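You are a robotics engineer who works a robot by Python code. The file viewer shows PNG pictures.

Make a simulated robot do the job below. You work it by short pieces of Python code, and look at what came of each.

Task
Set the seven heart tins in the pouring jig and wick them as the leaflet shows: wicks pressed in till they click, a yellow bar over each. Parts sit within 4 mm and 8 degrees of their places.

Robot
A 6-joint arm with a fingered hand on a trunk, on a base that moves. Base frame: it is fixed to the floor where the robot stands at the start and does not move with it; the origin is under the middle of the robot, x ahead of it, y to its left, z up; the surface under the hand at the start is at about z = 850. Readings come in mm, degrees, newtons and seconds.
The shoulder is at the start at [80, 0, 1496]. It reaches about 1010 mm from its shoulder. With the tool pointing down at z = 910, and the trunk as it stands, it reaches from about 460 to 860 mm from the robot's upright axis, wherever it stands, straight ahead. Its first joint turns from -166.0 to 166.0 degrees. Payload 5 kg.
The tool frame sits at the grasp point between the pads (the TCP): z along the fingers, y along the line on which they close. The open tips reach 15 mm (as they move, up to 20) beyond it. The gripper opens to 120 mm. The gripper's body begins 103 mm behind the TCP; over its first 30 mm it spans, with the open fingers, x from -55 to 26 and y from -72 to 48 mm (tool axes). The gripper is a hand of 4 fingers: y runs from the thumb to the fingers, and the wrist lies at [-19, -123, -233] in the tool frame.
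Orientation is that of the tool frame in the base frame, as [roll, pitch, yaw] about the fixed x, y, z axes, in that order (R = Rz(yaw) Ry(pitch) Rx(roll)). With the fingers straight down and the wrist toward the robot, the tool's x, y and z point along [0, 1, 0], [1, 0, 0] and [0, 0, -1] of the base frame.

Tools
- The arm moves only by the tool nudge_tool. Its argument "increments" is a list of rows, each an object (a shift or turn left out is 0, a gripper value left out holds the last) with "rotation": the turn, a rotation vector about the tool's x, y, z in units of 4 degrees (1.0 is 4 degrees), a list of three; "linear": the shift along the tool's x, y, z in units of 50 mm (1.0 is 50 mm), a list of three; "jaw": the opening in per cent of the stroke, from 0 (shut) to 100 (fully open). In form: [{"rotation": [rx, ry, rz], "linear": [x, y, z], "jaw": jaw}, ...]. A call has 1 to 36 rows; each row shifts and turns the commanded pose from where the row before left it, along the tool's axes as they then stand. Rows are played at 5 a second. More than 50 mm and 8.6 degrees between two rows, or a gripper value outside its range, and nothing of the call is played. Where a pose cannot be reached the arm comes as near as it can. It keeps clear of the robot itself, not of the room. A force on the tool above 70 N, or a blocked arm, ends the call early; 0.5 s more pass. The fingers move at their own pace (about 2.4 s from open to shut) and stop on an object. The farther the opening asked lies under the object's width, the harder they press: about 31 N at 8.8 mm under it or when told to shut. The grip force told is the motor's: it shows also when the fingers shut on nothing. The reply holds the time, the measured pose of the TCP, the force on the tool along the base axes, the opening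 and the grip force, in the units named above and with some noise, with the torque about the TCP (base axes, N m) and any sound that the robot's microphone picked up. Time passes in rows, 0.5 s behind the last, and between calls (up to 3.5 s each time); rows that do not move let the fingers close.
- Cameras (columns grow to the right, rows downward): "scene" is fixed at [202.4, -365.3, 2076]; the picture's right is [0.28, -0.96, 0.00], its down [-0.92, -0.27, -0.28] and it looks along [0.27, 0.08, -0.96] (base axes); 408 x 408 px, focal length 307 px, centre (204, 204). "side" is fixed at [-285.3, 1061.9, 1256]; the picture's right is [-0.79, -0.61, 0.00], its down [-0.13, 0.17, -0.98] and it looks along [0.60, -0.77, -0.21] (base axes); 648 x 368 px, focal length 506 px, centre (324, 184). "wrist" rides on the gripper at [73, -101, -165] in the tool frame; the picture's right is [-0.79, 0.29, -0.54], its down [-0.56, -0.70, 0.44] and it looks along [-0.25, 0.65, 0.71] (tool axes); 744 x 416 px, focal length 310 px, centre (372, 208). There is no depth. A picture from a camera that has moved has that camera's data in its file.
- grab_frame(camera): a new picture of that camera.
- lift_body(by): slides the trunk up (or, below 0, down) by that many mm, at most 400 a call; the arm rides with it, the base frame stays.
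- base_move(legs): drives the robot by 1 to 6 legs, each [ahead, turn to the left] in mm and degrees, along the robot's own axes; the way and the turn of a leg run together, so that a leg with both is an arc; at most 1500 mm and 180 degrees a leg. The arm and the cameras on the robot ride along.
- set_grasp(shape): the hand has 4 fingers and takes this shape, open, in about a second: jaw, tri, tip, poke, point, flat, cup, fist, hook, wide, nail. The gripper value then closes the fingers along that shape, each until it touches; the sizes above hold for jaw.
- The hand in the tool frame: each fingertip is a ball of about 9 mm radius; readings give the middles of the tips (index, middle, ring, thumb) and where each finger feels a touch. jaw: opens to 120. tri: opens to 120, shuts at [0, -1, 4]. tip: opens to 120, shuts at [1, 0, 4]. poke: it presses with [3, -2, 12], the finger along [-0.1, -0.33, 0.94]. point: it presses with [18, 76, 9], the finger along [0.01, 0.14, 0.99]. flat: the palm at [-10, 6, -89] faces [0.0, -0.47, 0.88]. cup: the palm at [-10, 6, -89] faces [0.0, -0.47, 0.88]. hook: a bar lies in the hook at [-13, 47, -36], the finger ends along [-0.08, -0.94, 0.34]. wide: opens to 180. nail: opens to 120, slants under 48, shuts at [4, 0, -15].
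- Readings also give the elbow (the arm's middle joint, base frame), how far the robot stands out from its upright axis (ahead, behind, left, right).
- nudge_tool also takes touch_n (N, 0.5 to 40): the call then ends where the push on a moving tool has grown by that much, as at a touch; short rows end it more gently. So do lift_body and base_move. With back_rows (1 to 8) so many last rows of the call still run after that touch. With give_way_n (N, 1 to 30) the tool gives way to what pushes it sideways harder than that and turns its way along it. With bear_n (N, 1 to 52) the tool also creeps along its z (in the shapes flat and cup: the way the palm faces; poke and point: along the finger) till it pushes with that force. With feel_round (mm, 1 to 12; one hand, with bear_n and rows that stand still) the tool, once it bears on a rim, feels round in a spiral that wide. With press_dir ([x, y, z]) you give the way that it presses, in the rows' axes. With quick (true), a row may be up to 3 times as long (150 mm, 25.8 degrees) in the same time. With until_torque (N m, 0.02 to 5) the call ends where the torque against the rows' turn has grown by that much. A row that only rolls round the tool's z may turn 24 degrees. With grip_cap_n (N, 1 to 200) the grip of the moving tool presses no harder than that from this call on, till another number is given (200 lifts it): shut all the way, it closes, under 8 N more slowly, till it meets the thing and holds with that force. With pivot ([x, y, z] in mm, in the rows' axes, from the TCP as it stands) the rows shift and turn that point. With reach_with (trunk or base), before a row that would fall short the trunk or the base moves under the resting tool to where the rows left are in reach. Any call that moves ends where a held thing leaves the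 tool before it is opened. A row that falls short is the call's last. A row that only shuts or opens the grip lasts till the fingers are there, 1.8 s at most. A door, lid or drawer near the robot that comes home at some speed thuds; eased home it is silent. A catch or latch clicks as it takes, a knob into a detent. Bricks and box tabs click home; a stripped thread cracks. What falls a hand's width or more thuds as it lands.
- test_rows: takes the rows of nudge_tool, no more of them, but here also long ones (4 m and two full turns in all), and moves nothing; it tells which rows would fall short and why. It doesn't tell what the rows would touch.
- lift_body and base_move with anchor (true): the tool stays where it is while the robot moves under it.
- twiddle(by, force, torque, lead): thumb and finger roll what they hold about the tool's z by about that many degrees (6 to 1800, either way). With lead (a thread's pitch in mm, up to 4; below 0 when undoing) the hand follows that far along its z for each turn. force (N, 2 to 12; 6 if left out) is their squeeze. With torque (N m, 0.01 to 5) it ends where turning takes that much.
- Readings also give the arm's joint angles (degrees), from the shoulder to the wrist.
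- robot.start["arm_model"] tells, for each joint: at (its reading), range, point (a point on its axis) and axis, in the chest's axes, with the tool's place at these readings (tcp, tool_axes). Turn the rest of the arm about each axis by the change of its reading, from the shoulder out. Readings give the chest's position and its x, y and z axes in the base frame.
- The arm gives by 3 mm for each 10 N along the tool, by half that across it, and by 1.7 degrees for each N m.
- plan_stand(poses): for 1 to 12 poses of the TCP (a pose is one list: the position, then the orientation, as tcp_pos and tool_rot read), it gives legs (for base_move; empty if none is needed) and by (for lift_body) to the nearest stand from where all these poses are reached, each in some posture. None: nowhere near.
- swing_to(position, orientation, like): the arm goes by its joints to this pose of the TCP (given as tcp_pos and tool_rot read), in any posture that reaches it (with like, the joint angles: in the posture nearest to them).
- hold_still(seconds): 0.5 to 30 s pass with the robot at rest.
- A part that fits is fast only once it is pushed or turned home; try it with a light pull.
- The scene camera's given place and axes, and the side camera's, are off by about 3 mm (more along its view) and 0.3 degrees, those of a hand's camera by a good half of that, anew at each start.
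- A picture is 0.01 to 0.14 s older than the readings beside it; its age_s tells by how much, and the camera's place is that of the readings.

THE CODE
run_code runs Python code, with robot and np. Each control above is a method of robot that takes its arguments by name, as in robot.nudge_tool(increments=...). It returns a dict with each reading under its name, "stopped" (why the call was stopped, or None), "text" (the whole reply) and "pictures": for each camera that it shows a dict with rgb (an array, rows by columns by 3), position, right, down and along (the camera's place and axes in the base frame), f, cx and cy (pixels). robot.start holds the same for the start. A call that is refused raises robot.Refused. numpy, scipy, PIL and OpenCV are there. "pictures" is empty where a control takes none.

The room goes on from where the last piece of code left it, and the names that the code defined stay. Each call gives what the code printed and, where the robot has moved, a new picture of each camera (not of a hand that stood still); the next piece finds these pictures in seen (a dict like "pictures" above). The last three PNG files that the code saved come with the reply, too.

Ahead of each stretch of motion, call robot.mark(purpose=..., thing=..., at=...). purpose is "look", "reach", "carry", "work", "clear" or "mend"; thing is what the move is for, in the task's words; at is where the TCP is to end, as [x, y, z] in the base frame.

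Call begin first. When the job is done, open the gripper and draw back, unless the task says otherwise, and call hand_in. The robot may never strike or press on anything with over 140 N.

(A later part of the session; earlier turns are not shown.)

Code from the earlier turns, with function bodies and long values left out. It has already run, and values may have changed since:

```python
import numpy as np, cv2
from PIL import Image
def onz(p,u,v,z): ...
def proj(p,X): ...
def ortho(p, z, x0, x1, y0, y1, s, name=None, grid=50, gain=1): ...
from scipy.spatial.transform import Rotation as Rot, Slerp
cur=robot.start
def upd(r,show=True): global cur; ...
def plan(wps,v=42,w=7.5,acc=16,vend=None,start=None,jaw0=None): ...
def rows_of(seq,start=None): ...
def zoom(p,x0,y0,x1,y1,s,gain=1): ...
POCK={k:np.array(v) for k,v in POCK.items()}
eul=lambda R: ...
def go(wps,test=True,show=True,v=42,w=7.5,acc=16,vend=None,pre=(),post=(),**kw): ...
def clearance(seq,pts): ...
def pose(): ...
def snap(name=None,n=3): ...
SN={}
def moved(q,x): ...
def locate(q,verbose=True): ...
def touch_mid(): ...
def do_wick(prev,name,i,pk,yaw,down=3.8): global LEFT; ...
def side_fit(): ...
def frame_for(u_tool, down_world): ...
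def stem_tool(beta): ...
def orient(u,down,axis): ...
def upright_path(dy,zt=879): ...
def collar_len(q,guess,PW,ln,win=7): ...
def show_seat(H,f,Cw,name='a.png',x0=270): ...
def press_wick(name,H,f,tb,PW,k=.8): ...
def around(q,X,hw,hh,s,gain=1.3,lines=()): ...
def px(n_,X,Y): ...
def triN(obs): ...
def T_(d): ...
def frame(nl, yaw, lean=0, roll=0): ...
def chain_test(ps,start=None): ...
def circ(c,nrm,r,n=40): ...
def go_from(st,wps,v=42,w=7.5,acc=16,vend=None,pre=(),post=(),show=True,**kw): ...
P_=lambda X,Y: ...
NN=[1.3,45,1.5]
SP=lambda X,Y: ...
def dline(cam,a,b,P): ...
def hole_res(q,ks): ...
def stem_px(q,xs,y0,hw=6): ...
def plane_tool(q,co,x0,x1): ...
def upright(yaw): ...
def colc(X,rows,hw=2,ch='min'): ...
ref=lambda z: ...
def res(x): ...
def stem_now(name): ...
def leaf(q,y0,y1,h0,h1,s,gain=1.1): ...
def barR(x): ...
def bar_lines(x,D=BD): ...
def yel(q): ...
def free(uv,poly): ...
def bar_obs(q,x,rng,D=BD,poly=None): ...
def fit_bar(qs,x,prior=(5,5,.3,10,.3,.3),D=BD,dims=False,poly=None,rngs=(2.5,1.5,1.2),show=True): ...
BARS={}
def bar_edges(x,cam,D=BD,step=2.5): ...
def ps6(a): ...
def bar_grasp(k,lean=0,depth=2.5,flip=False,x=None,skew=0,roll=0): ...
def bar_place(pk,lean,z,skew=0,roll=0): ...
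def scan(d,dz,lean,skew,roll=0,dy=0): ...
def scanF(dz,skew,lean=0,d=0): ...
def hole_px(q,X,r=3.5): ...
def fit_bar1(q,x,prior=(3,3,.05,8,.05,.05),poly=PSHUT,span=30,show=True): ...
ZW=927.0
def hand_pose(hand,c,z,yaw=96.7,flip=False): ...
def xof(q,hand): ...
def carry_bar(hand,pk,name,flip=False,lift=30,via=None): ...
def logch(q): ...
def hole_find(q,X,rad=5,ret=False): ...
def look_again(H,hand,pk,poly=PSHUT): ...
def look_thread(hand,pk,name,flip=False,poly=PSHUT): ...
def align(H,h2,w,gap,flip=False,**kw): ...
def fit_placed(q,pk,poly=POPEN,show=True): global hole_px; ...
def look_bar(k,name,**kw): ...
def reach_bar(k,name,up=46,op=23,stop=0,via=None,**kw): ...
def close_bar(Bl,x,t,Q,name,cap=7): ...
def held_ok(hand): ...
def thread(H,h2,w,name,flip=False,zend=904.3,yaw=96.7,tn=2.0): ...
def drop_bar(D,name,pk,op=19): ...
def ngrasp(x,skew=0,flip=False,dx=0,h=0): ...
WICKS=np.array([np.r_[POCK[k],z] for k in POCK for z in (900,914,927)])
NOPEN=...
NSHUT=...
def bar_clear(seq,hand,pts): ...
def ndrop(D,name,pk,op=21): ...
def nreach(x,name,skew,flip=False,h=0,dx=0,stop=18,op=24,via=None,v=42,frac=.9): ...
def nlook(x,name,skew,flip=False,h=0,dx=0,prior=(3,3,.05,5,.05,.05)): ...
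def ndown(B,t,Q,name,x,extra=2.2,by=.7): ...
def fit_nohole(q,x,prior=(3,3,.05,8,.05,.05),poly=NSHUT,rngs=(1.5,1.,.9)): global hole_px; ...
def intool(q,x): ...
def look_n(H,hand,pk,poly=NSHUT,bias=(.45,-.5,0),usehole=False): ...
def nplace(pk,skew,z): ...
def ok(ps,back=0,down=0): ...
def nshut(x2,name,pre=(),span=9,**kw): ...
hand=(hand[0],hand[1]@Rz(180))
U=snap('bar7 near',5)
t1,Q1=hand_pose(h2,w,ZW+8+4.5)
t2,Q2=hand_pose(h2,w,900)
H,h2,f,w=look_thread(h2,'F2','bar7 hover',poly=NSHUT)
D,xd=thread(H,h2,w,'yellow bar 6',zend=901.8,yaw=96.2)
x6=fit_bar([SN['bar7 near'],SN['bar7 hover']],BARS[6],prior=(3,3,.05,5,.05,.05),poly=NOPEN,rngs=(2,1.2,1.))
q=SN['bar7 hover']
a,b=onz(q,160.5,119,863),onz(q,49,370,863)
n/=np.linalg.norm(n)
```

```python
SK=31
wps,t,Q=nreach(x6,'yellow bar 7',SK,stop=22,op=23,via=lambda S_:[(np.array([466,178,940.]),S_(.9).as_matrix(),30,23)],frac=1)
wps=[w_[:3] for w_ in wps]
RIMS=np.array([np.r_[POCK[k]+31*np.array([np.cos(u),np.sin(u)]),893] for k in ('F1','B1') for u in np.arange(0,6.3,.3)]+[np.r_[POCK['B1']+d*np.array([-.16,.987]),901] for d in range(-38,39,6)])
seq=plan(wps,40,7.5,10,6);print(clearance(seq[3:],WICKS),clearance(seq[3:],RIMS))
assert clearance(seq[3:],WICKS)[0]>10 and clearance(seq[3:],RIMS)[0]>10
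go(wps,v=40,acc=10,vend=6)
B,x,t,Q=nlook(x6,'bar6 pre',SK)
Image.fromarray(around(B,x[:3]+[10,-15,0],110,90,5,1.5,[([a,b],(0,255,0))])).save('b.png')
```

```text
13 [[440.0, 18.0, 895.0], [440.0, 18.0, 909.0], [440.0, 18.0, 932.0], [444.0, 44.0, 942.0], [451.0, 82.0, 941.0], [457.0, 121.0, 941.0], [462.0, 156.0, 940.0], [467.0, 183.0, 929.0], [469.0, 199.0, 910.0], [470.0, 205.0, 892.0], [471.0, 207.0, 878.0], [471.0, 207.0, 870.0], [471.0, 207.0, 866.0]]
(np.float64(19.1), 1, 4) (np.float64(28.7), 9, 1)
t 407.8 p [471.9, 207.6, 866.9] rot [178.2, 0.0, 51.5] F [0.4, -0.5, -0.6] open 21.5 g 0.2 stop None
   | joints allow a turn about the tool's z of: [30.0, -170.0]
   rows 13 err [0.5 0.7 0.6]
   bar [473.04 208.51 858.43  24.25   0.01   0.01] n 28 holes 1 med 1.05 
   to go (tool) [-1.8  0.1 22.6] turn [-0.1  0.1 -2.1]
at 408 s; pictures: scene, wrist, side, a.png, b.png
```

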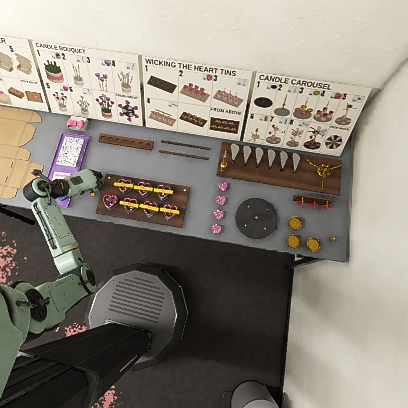

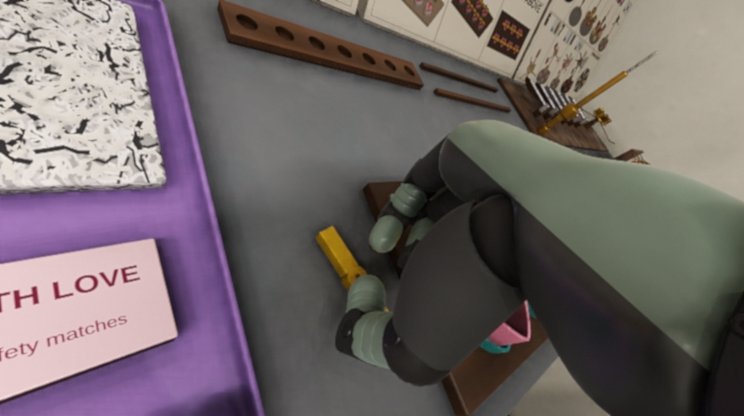

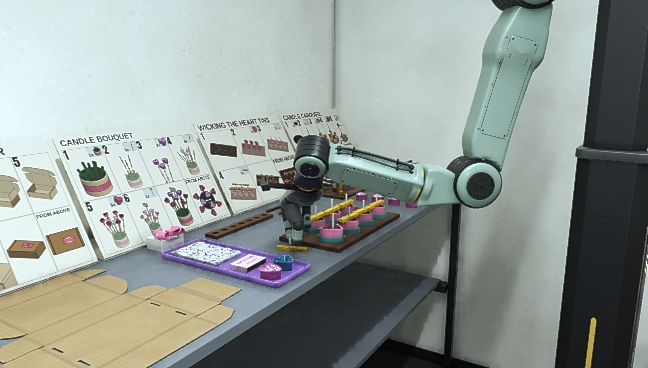

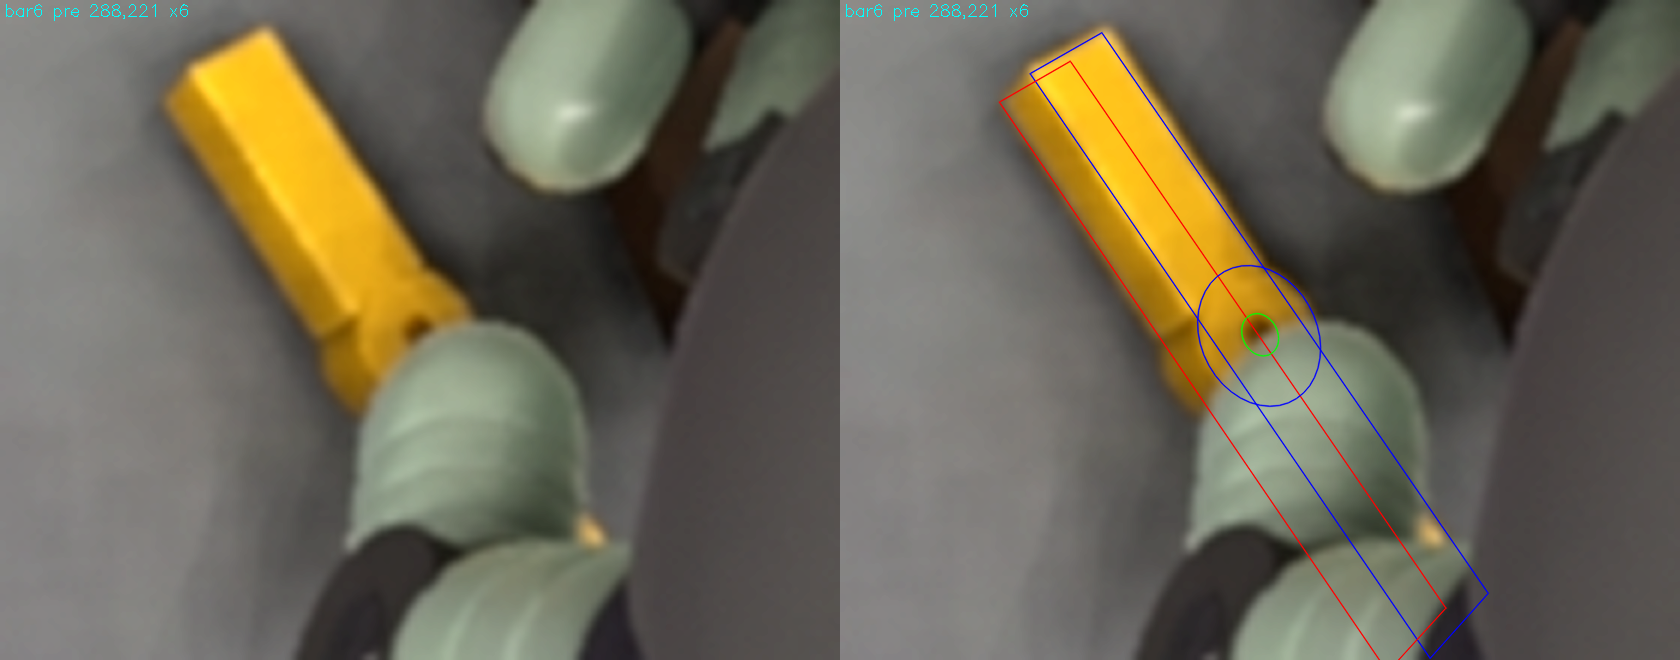

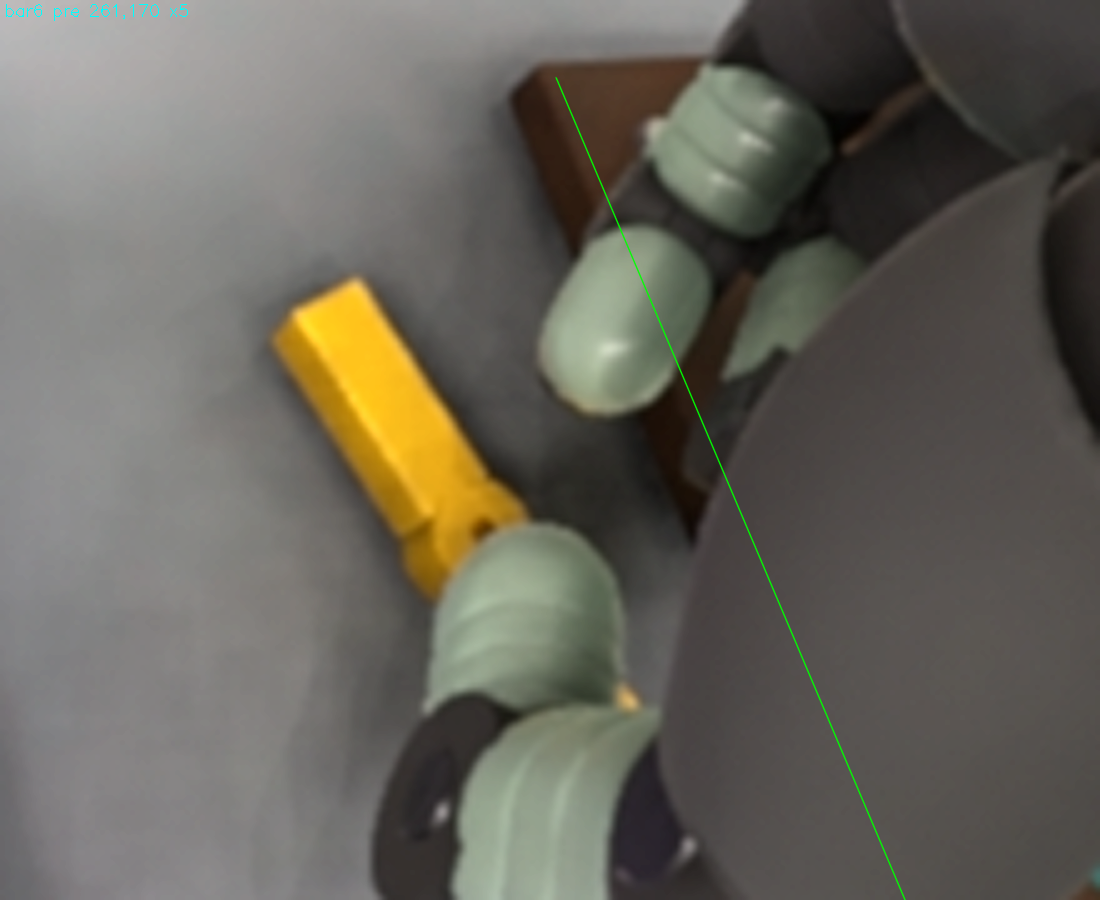

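```python
ims=[]
for nm in ('bar6 pre','yellow bar 5 down','bar1 hover','bar7 hover'):
    q=SN[nm];hp,_=hole_find(q,x6[:3]);hb_=onz(q,*hp,858.4);print(nm,q['position'].round(0),'hub',hb_.round(1),'dist',((hb_-a)@n).round(1))
    ims.append(ortho(q,863,460,560,150,220,6,grid=10,gain=1.8))
Image.fromarray(np.hstack(ims)).save('a.png')
Image.fromarray(np.hstack([zoom(B,350,170,410,290,9,2.4),cv2.resize(ortho(B,850.4,460,560,150,220,10.8,grid=10,gain=2.2),(756,1080))])).save('b.png')
```

```text
bar6 pre [ 435.  330. 1028.] hub [473.  208.4 858.4] dist 41.4
yellow bar 5 down [ 394.  121. 1055.] hub [473.7 209.8 858.4] dist 42.6
bar1 hover [ 394.  120. 1089.] hub [473.5 210.4 858.4] dist 43.3
bar7 hover [ 358.  118. 1086.] hub [473.4 209.4 858.4] dist 42.3
at 408 s; pictures: a.png, b.png
```

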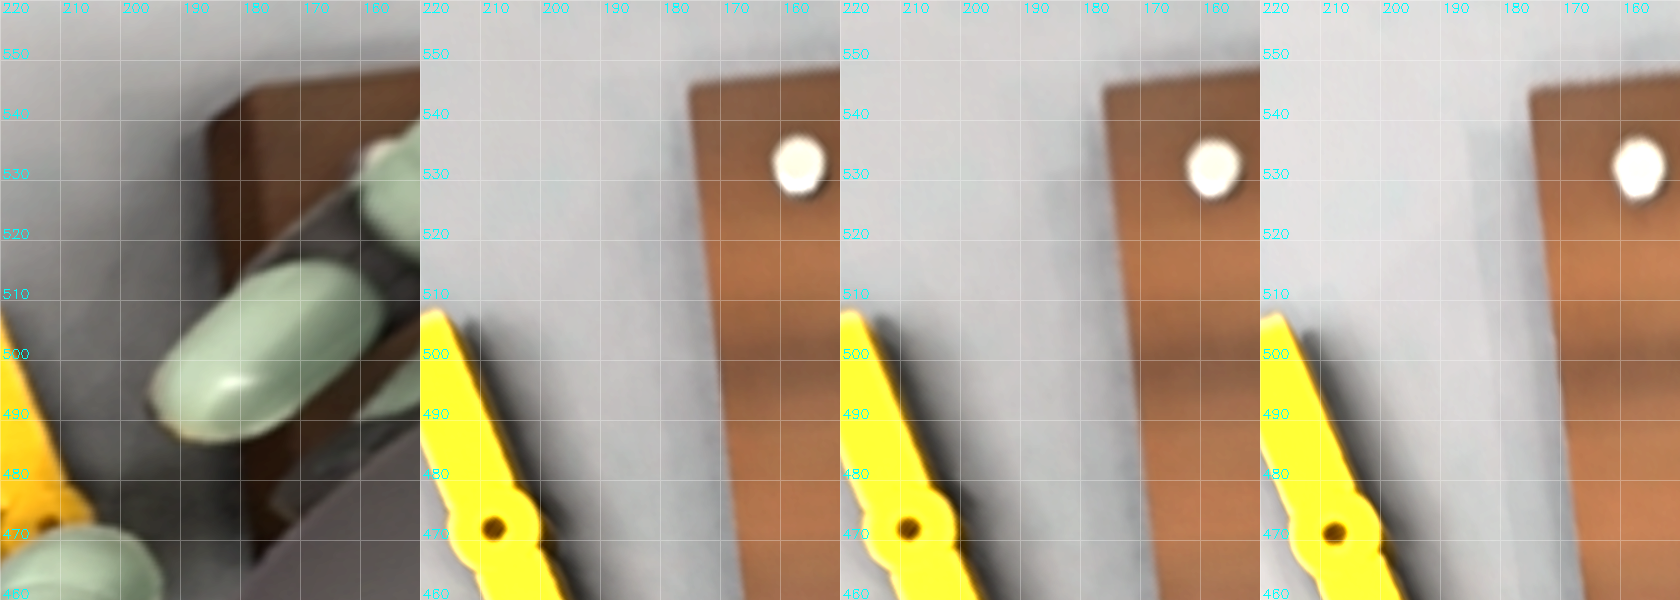

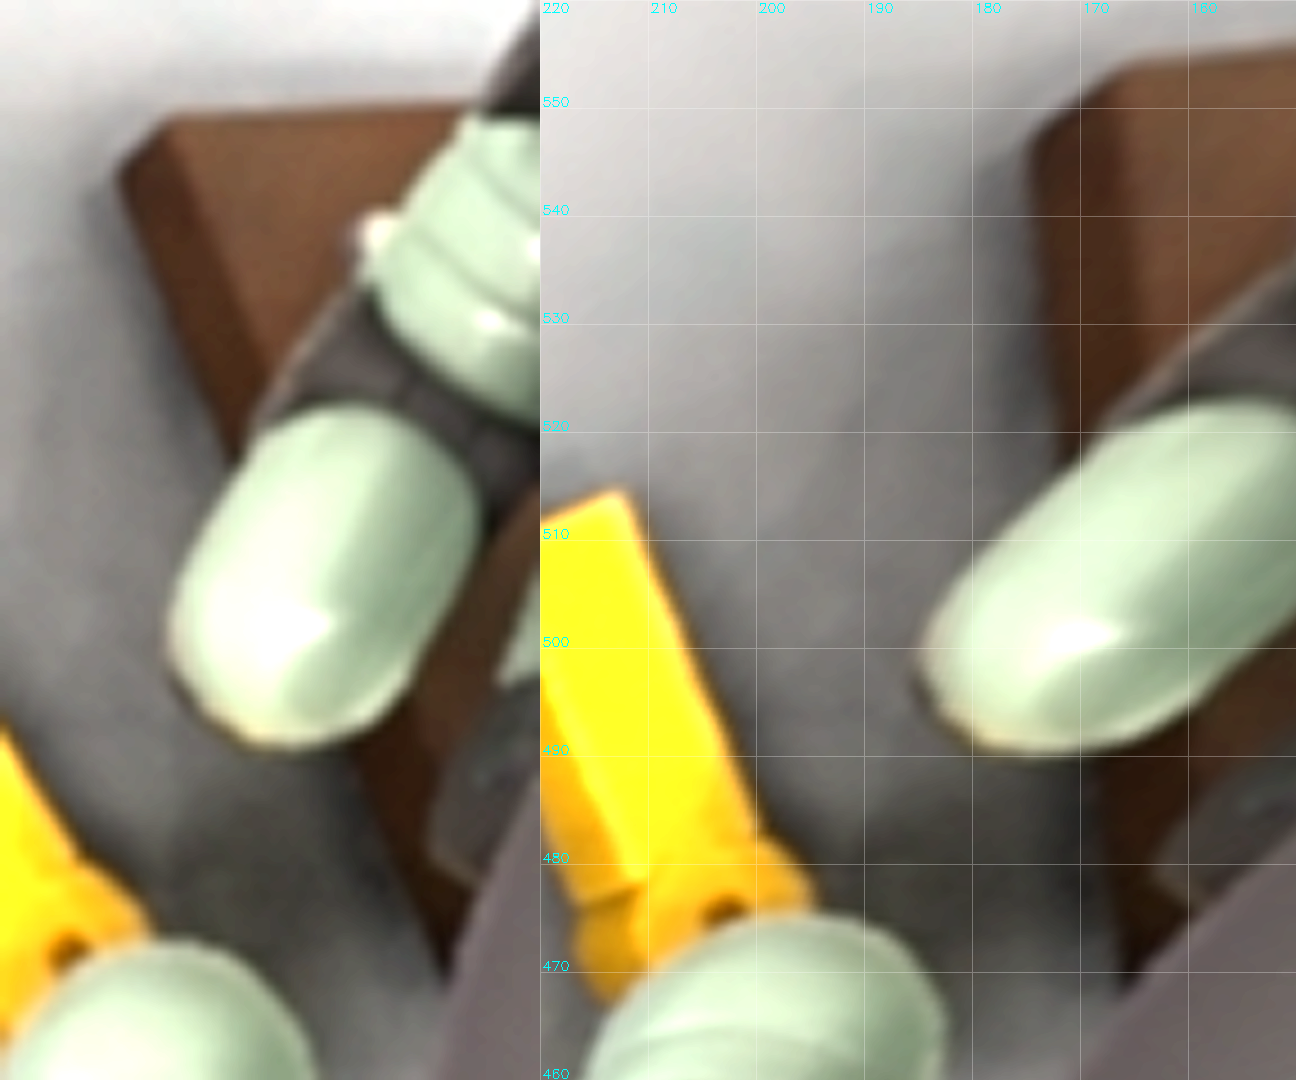

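```python
x=np.array([473.1,208.7,858.4,22.4,0,0]);t,Q=ngrasp(x,skew=SK)
B2,x2,hb=ndown(B,t,Q,'bar6 down',x,by=.5)
```

```text
t 410.0 p [473.0, 206.7, 844.4] rot [178.2, 0.0, 51.5] F [0.2, 0.0, -0.3] open 21.9 g 0.0 stop stopped in row 9: the force on the tool changed by as much as was asked; the commanded pose now lies on the row's line, as far along as the tool got
   | touch: [[9.2, 13.5, -5.4], -, -, -]
   | joints allow a turn about the tool's z of: [40.0, -180.0]
   | stopped in row 9: the force on the tool changed by as much as was asked; the commanded pose now lies on the row's line, as far along as the tool got
[3.8, 20.3, -14.5] [3.1, -20.2, -16.8]
   bar [473.11 208.65 858.4   23.37   0.    -0.01] n 34 holes 1 med 0.92 
   hub in tool [  2.7   -0.44 -14.25] tcp [472.1 206.  844.2]
at 410 s; pictures: scene, wrist, side, a.png
```

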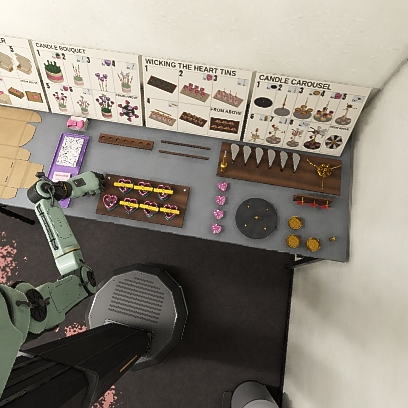

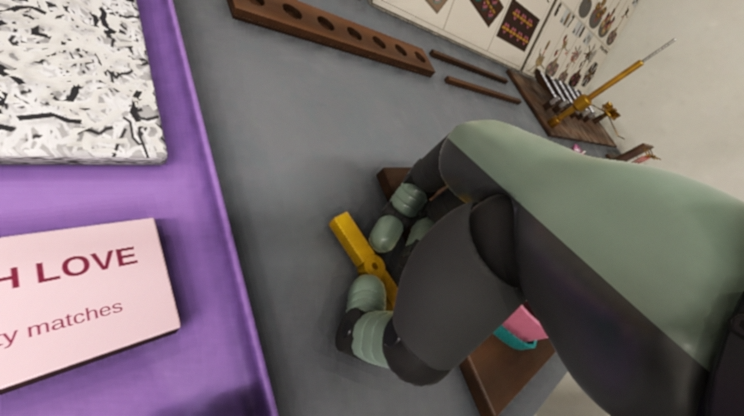

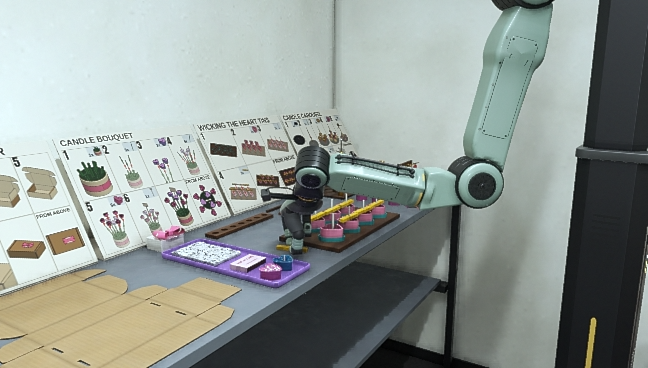

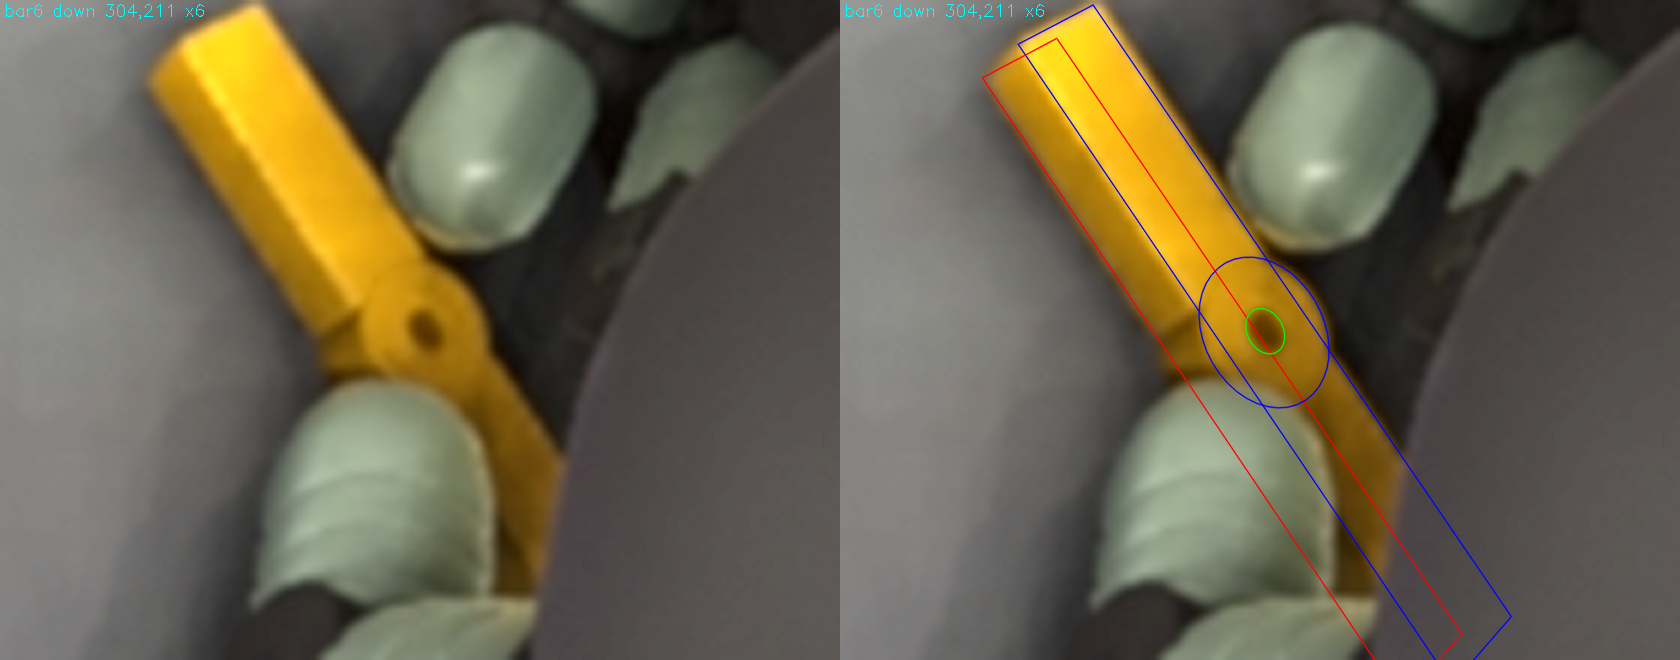

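```python
G,hand=nshut(x2+[0,0,0,8,0,0],'bar6 grip',pre=[{'linear':[-.9/50,.2/50,0]}],span=15,bear_n=2)
```

```text
t 411.5 p [471.5, 205.3, 843.6] rot [178.2, 0.0, 51.5] F [0.4, -0.3, 1.9] open 10.3 g 6.0 stop None
   | mean force: [0.23, -0.62, 1.69]
   | touch: [[6.3, 5.1, -14.0], -, -, [1.6, -9.0, -14.1]]
   | joints allow a turn about the tool's z of: [40.0, -180.0]
[4.6, 11.9, -15.1] [3.1, -17.3, -16.8]
   bar [472.29 208.99 858.42  39.56   0.    -0.02] n 31 holes 1 med 0.77 
   hole in tool [  3.86  -0.92 -15.03] [-178.3   -0.4   11.9]
at 411 s; pictures: scene, wrist, side, a.png
```

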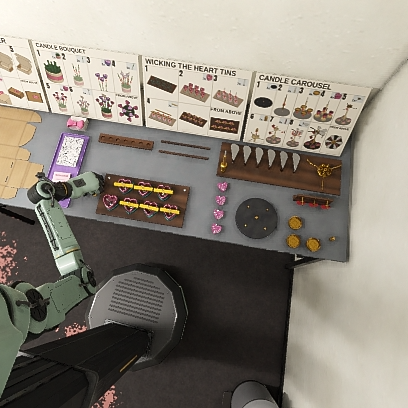

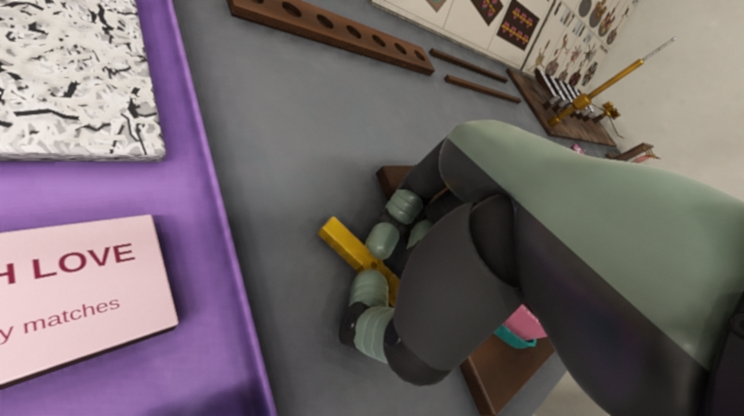

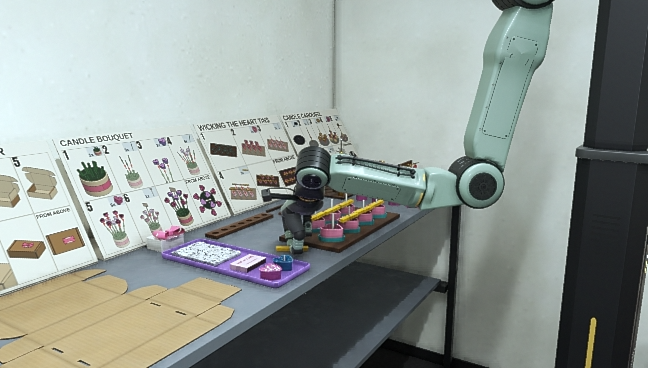

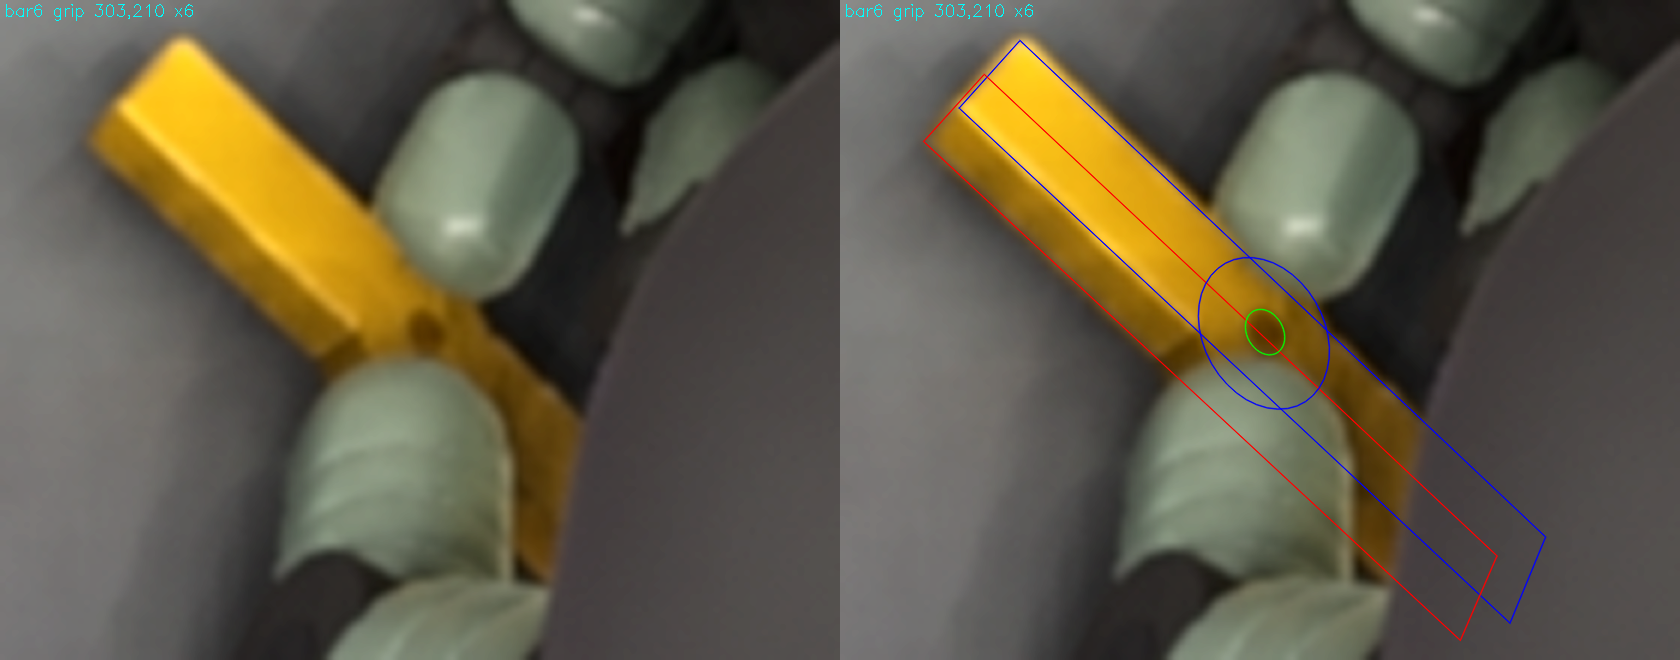

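```python
tB,QB=hand_pose(hand,POCK['F1'],ZW+13.5);print(tB.round(1),eul(QB))
robot.mark(purpose='carry',thing='yellow bar 7',at=(tB-[0,0,39]).tolist())
p,R=pose();S_=Slerp([0,1],Rot.from_matrix([R,QB]))
st=(p+[0,0,17],R);seq=[(p+[0,0,h],R,None) for h in (3,9,17)]
seq+=plan([(np.r_[p[:2]+[-3,-8],942],S_(.55).as_matrix(),42),(tB+[0,0,15],QB,12),(tB,QB,0)],30,7,12,4,start=st)
print(len(seq),bar_clear(seq[:-2],hand,WICKS),clearance(seq[:-2],WICKS),clearance(seq,RIMS),[s[0].round(0).tolist() for s in seq])
assert bar_clear(seq[:-2],hand,WICKS)>8
rows=rows_of(seq);tt=robot.test_rows(increments=rows)['text'];assert 'every row' in tt,tt
upd(robot.nudge_tool(increments=rows));assert cur['stopped'] is None and touch_mid()[1]==2
H,h2,f,w=look_thread((hand[0]+[0,0,.4],hand[1]),'F1','bar6 hover',poly=NSHUT)
```

```text
[431.7 102.9 925.5] [178.3  -0.  108.6]
17 13.9 (np.float64(15.1), 14, 4) (np.float64(25.4), 0, 1) [[471.0, 205.0, 846.0], [471.0, 205.0, 852.0], [471.0, 205.0, 860.0], [471.0, 205.0, 864.0], [470.0, 204.0, 875.0], [470.0, 202.0, 891.0], [469.0, 200.0, 908.0], [468.0, 198.0, 925.0], [465.0, 188.0, 936.0], [458.0, 172.0, 941.0], [451.0, 153.0, 941.0], [444.0, 135.0, 941.0], [439.0, 121.0, 941.0], [434.0, 110.0, 940.0], [432.0, 104.0, 934.0], [432.0, 103.0, 928.0], [432.0, 103.0, 926.0]]
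t 415.2 p [432.5, 102.6, 924.1] rot [178.4, 0.0, 108.9] F [0.7, -0.8, -0.3] open 8.7 g 5.5 stop None
   | touch: [[4.0, 4.7, -13.8], -, -, [2.7, -9.1, -14.1]]
   | joints allow a turn about the tool's z of: [80.0, -80.0]
   bar [429.49 106.18 939.77  94.86   0.04   0.06] n 31 holes 1 med 0.41 
   hole r 2.08 n 24 score 50.0
   hole in tool [  4.35  -1.13 -14.64] [-178.3   -0.5   14. ]
   tin c [428.54 107.22] th 6.41 z 893.0 n 39 rms 0.17 | stem lat -0.5 [-0.6, -0.5, -0.6, -0.7, -0.6, -0.5, -0.6, -0.6, -0.6, -0.5, -0.5, -0.5, -0.4, -0.4, -0.5, -0.5, -0.5, -0.4, -0.3, -0.5, -0.6, -0.6, -0.5, -0.2] dir [-0.24 -0.97] | collar lat/along -0.48 -0.09 58
   hole - wick [ 0.87 -1.57] gap 4.8 bar yaw 94.9 tilt [0.  0.1]
at 415 s; pictures: scene, wrist, side, a.png
```

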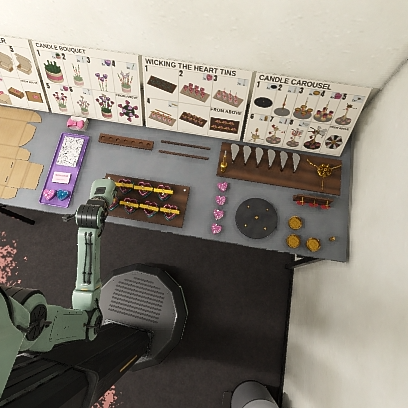

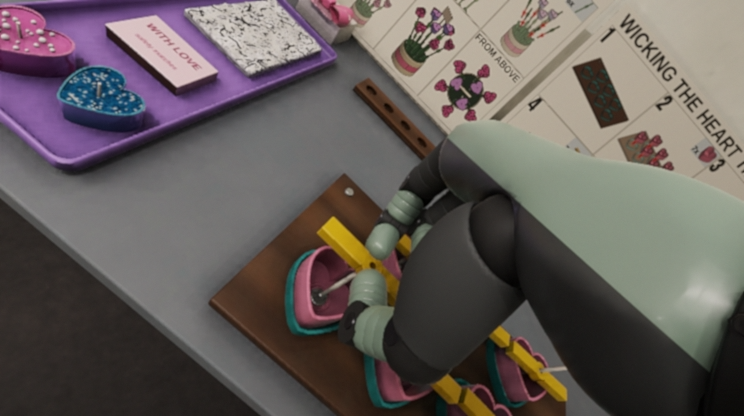

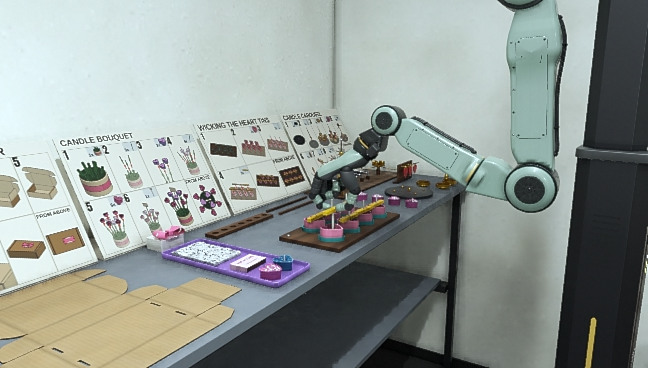

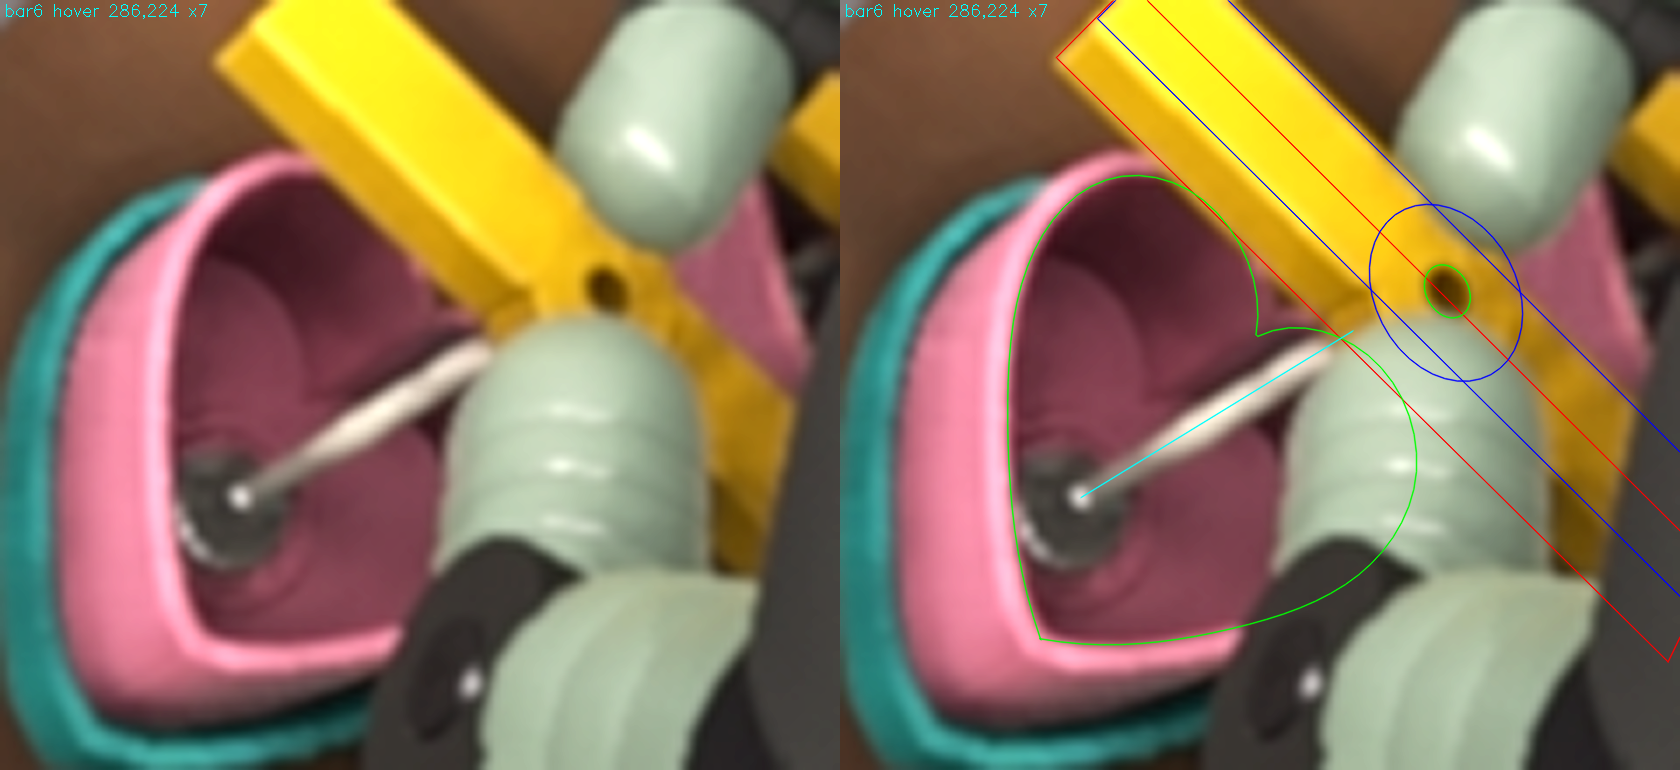

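```python
t2,Q2=hand_pose(h2,w,901.5);print(clearance([(t2,Q2,0)],np.array([np.r_[POCK[k],z] for k in ('B1','F2') for z in (901,914,927)])))
D,xd=thread(H,h2,w,'yellow bar 7',zend=901.6,yaw=96.7)
```

```text
(np.float64(15.0), 0, 1)
t 418.4 p [431.3, 103.7, 887.4] rot [178.1, 0.0, 110.7] F [0.1, 0.0, 0.7] open 8.2 g 5.5 stop None
   | touch: [[4.0, 4.5, -14.0], -, -, [2.7, -9.4, -13.3]]
   | joints allow a turn about the tool's z of: [90.0, -80.0]
   rows 14 bar bottom z 894.4
at 418 s; pictures: scene, wrist, side, a.png
```

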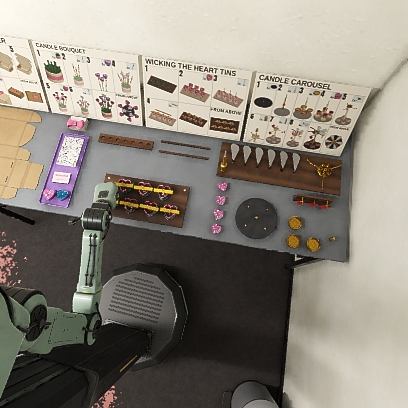

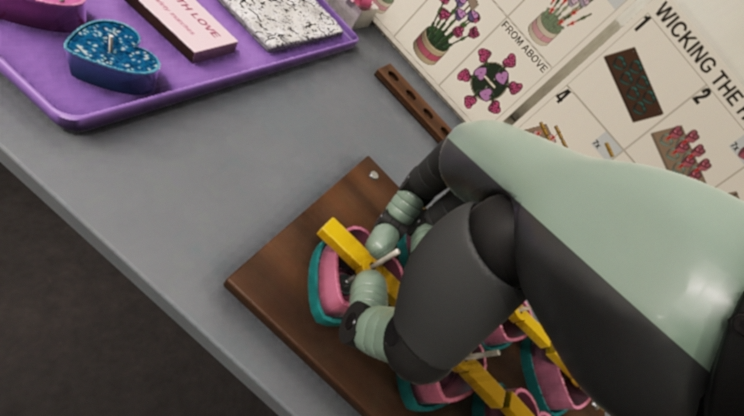

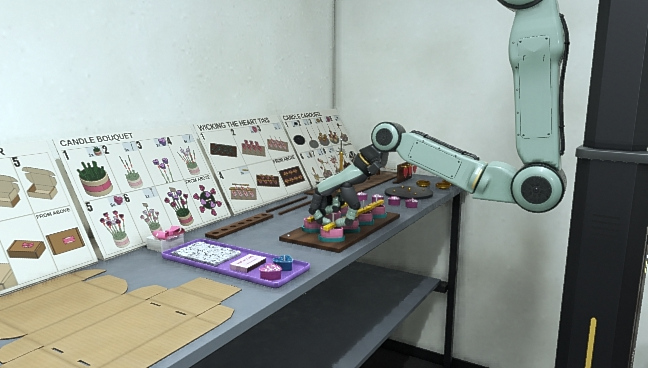

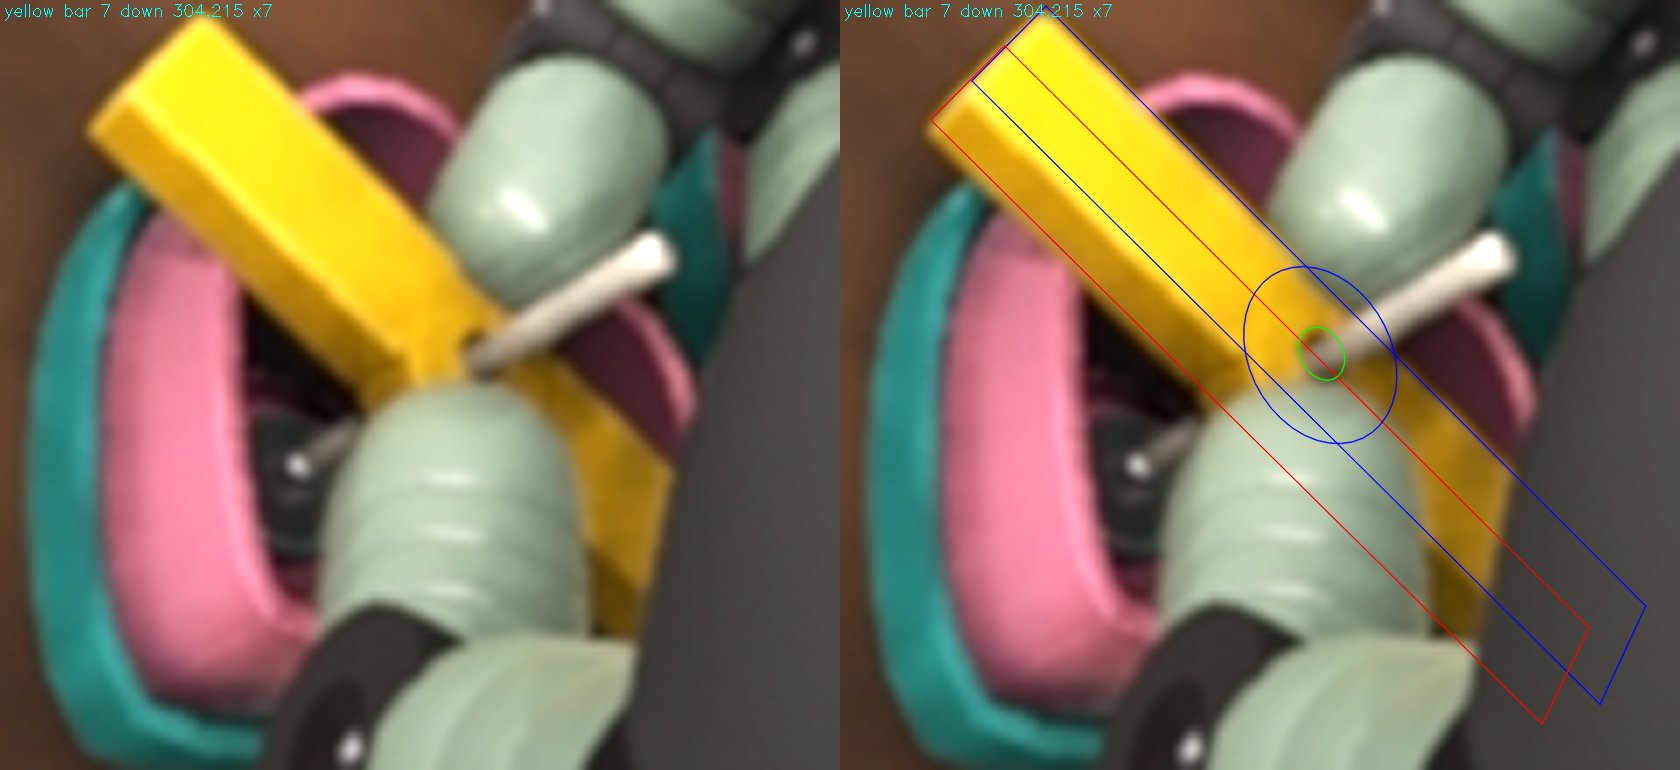

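```python
E,y=ndrop(D,'yellow bar 7','F1')
t_,R_=E['tcp'];cam={k:(R_.T@(E[k]-t_) if k=='position' else R_.T@E[k]) for k in ('position','right','down','along')}
def view(t,Q):
    q=dict(E);q['position']=t+Q@cam['position']
    for k in ('right','down','along'): q[k]=Q@cam[k]
    return q
PTS=np.array([np.r_[POCK[k]+d*np.array([-.117,.993]),901] for k in POCK for d in (-38,0,38)])
MASK=np.array([(300,416),(310,340),(380,300),(395,250),(380,200),(400,160),(440,115),(490,108),(744,185),(744,416)],np.float32)
res=[]
for X in (400,430,460,490):
  for Y in (-160,-120,-80,-40,0,40,100):
    for Z in (1000,1030,1060,1100):
      for yaw in (60,75,90,105):
        Q=frame(NN,yaw);t=np.array([X,Y,Z],float);uv=proj(view(t,Q),PTS);okk=free(uv,MASK)&(uv[:,0]>5)&(uv[:,0]<740)&(uv[:,1]>5)&(uv[:,1]<411)
        res.append((-okk.sum(),np.linalg.norm(t-t_)+3*abs(yaw-110),X,Y,Z,yaw))
res.sort()
for r in res[:10]: print(np.round(r).tolist(),ok([(np.array(r[2:5],float),frame(NN,r[5]))]))
```

```text
t 419.9 p [431.1, 103.8, 887.5] rot [178.1, 0.0, 110.7] F [0.5, -0.7, 0.8] open 21.5 g 0.1 stop None
   | mean force: [-0.03, 0.0, -0.1]
   | joints allow a turn about the tool's z of: [90.0, -80.0]
   bar [428.86 106.36 901.    96.17  -0.    -0.  ] n 35 holes 0 med 0.74 
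[-21.0, 299.0, 400.0, -120.0, 1060.0, 105.0] ok
[-21.0, 302.0, 430.0, -160.0, 1000.0, 105.0] ok
[-21.0, 303.0, 400.0, -160.0, 1000.0, 105.0] ok
[-21.0, 315.0, 430.0, -160.0, 1030.0, 105.0] ok
[-21.0, 316.0, 400.0, -160.0, 1030.0, 105.0] ok
[-21.0, 325.0, 400.0, -120.0, 1100.0, 105.0] row 2: joint 3, 5 at its end 
[-21.0, 330.0, 430.0, -160.0, 1060.0, 105.0] ok
[-21.0, 331.0, 400.0, -160.0, 1060.0, 105.0] ok
[-21.0, 344.0, 400.0, -120.0, 1060.0, 90.0] ok
[-21.0, 353.0, 430.0, -160.0, 1100.0, 105.0] row 2: joint 5 at its end
at 420 s; pictures: scene, wrist, side, c.png
```

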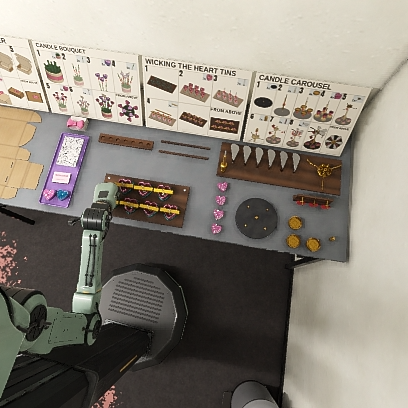

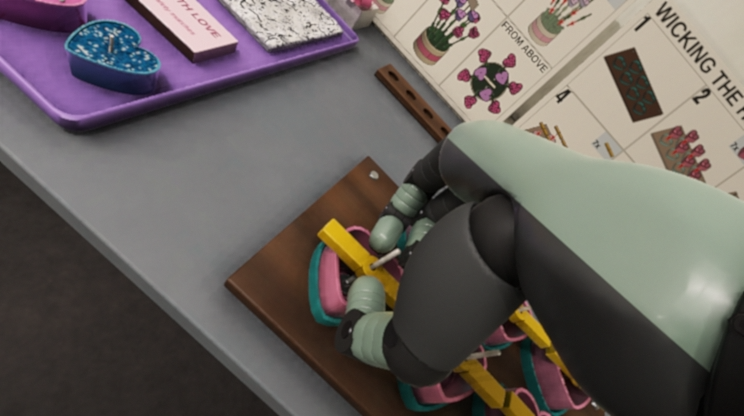

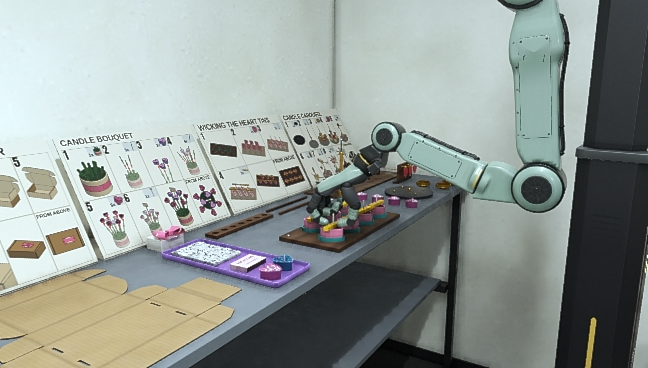

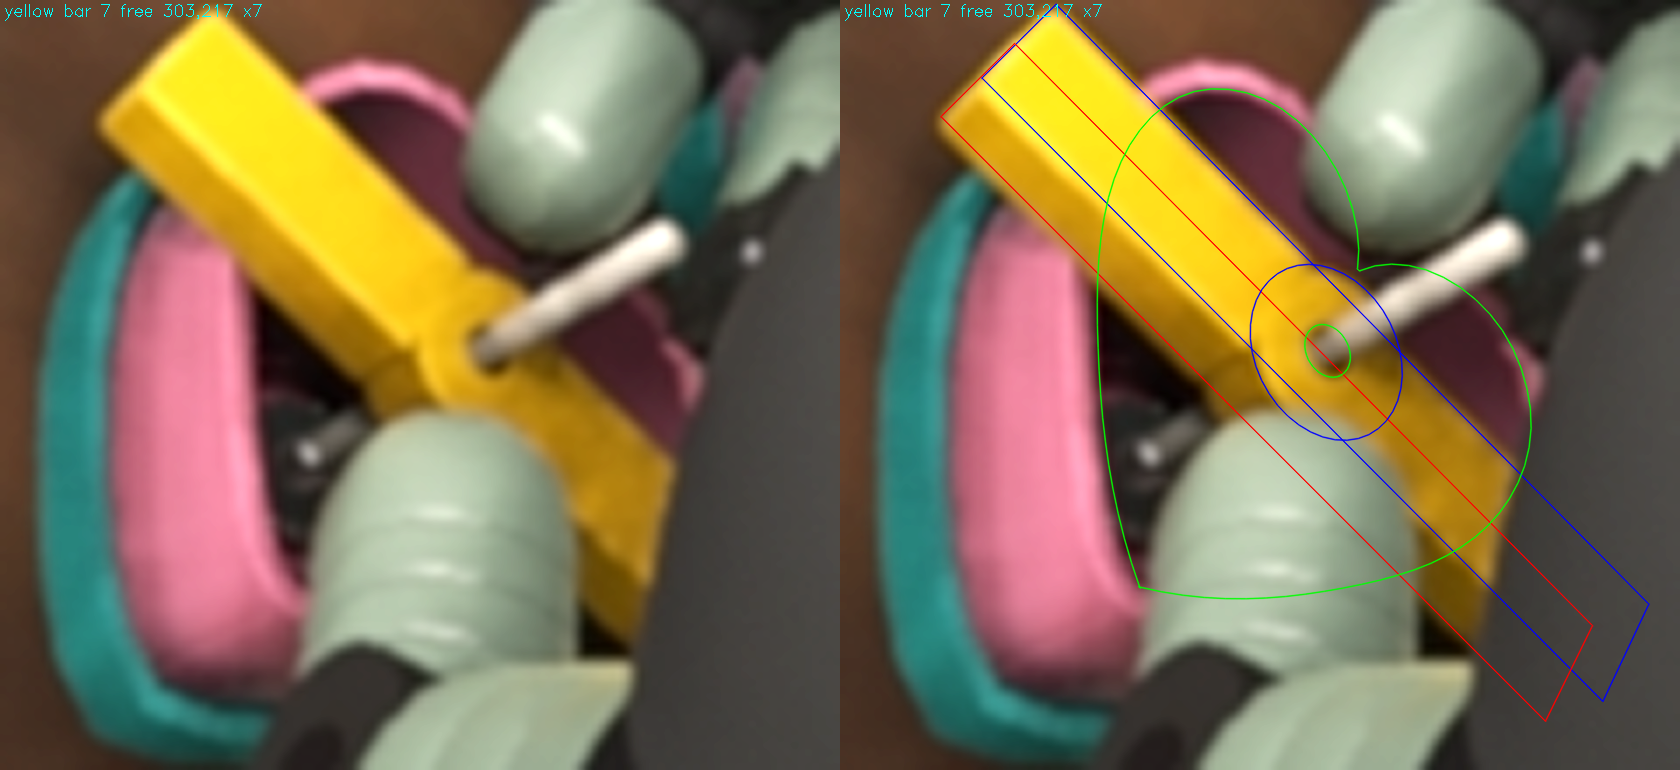

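```python
p,R=pose();tF=np.array([405,-130,1045.]);QF=frame(NN,105)
robot.mark(purpose='clear',thing='yellow bar 7',at=tF.tolist())
wps=[(p+[0,0,30],R,0),(p+[0,0,85],R,32),(np.array([420,20,1005.]),R,30),(tF,QF,0)]
seq=plan(wps,42,7.5,10,8);seq=[(a_,b_,120 if a_[2]>968 else None) for a_,b_,_ in seq];print([(s[0].round(0).tolist(),s[2]) for s in seq])
rows=rows_of(seq);tt=robot.test_rows(increments=rows)['text'];assert 'every row' in tt,tt
upd(robot.nudge_tool(increments=rows))
Z=snap('final',8);Image.fromarray(zoom(Z,0,0,744,416,2,1.2)).save('a.png')
Zl=locate(Z)
Image.fromarray(ortho(Zl,901,370,590,-200,180,4.4,grid=0,gain=1.25)).save('b.png')
```

```text
[([432.0, 104.0, 894.0], None), ([432.0, 104.0, 908.0], None), ([432.0, 104.0, 931.0], None), ([431.0, 100.0, 962.0], None), ([427.0, 71.0, 986.0], 120), ([422.0, 34.0, 999.0], 120), ([418.0, -3.0, 1011.0], 120), ([414.0, -40.0, 1021.0], 120), ([411.0, -72.0, 1029.0], 120), ([408.0, -97.0, 1036.0], 120), ([407.0, -114.0, 1041.0], 120), ([405.0, -126.0, 1044.0], 120), ([405.0, -130.0, 1045.0], 120)]
t 423.0 p [406.0, -128.3, 1047.0] rot [178.2, 0.1, 103.6] F [-0.1, 0.1, -0.4] open 112.6 g 0.0 stop None
   | joints allow a turn about the tool's z of: [80.0, -10.0]
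   locate 36 [ 0.05  0.08 -0.98 -0.04  0.03  0.04] sd [0.31 0.33 0.36] med 0.24
at 423 s; pictures: scene, wrist, side, a.png, b.png
```

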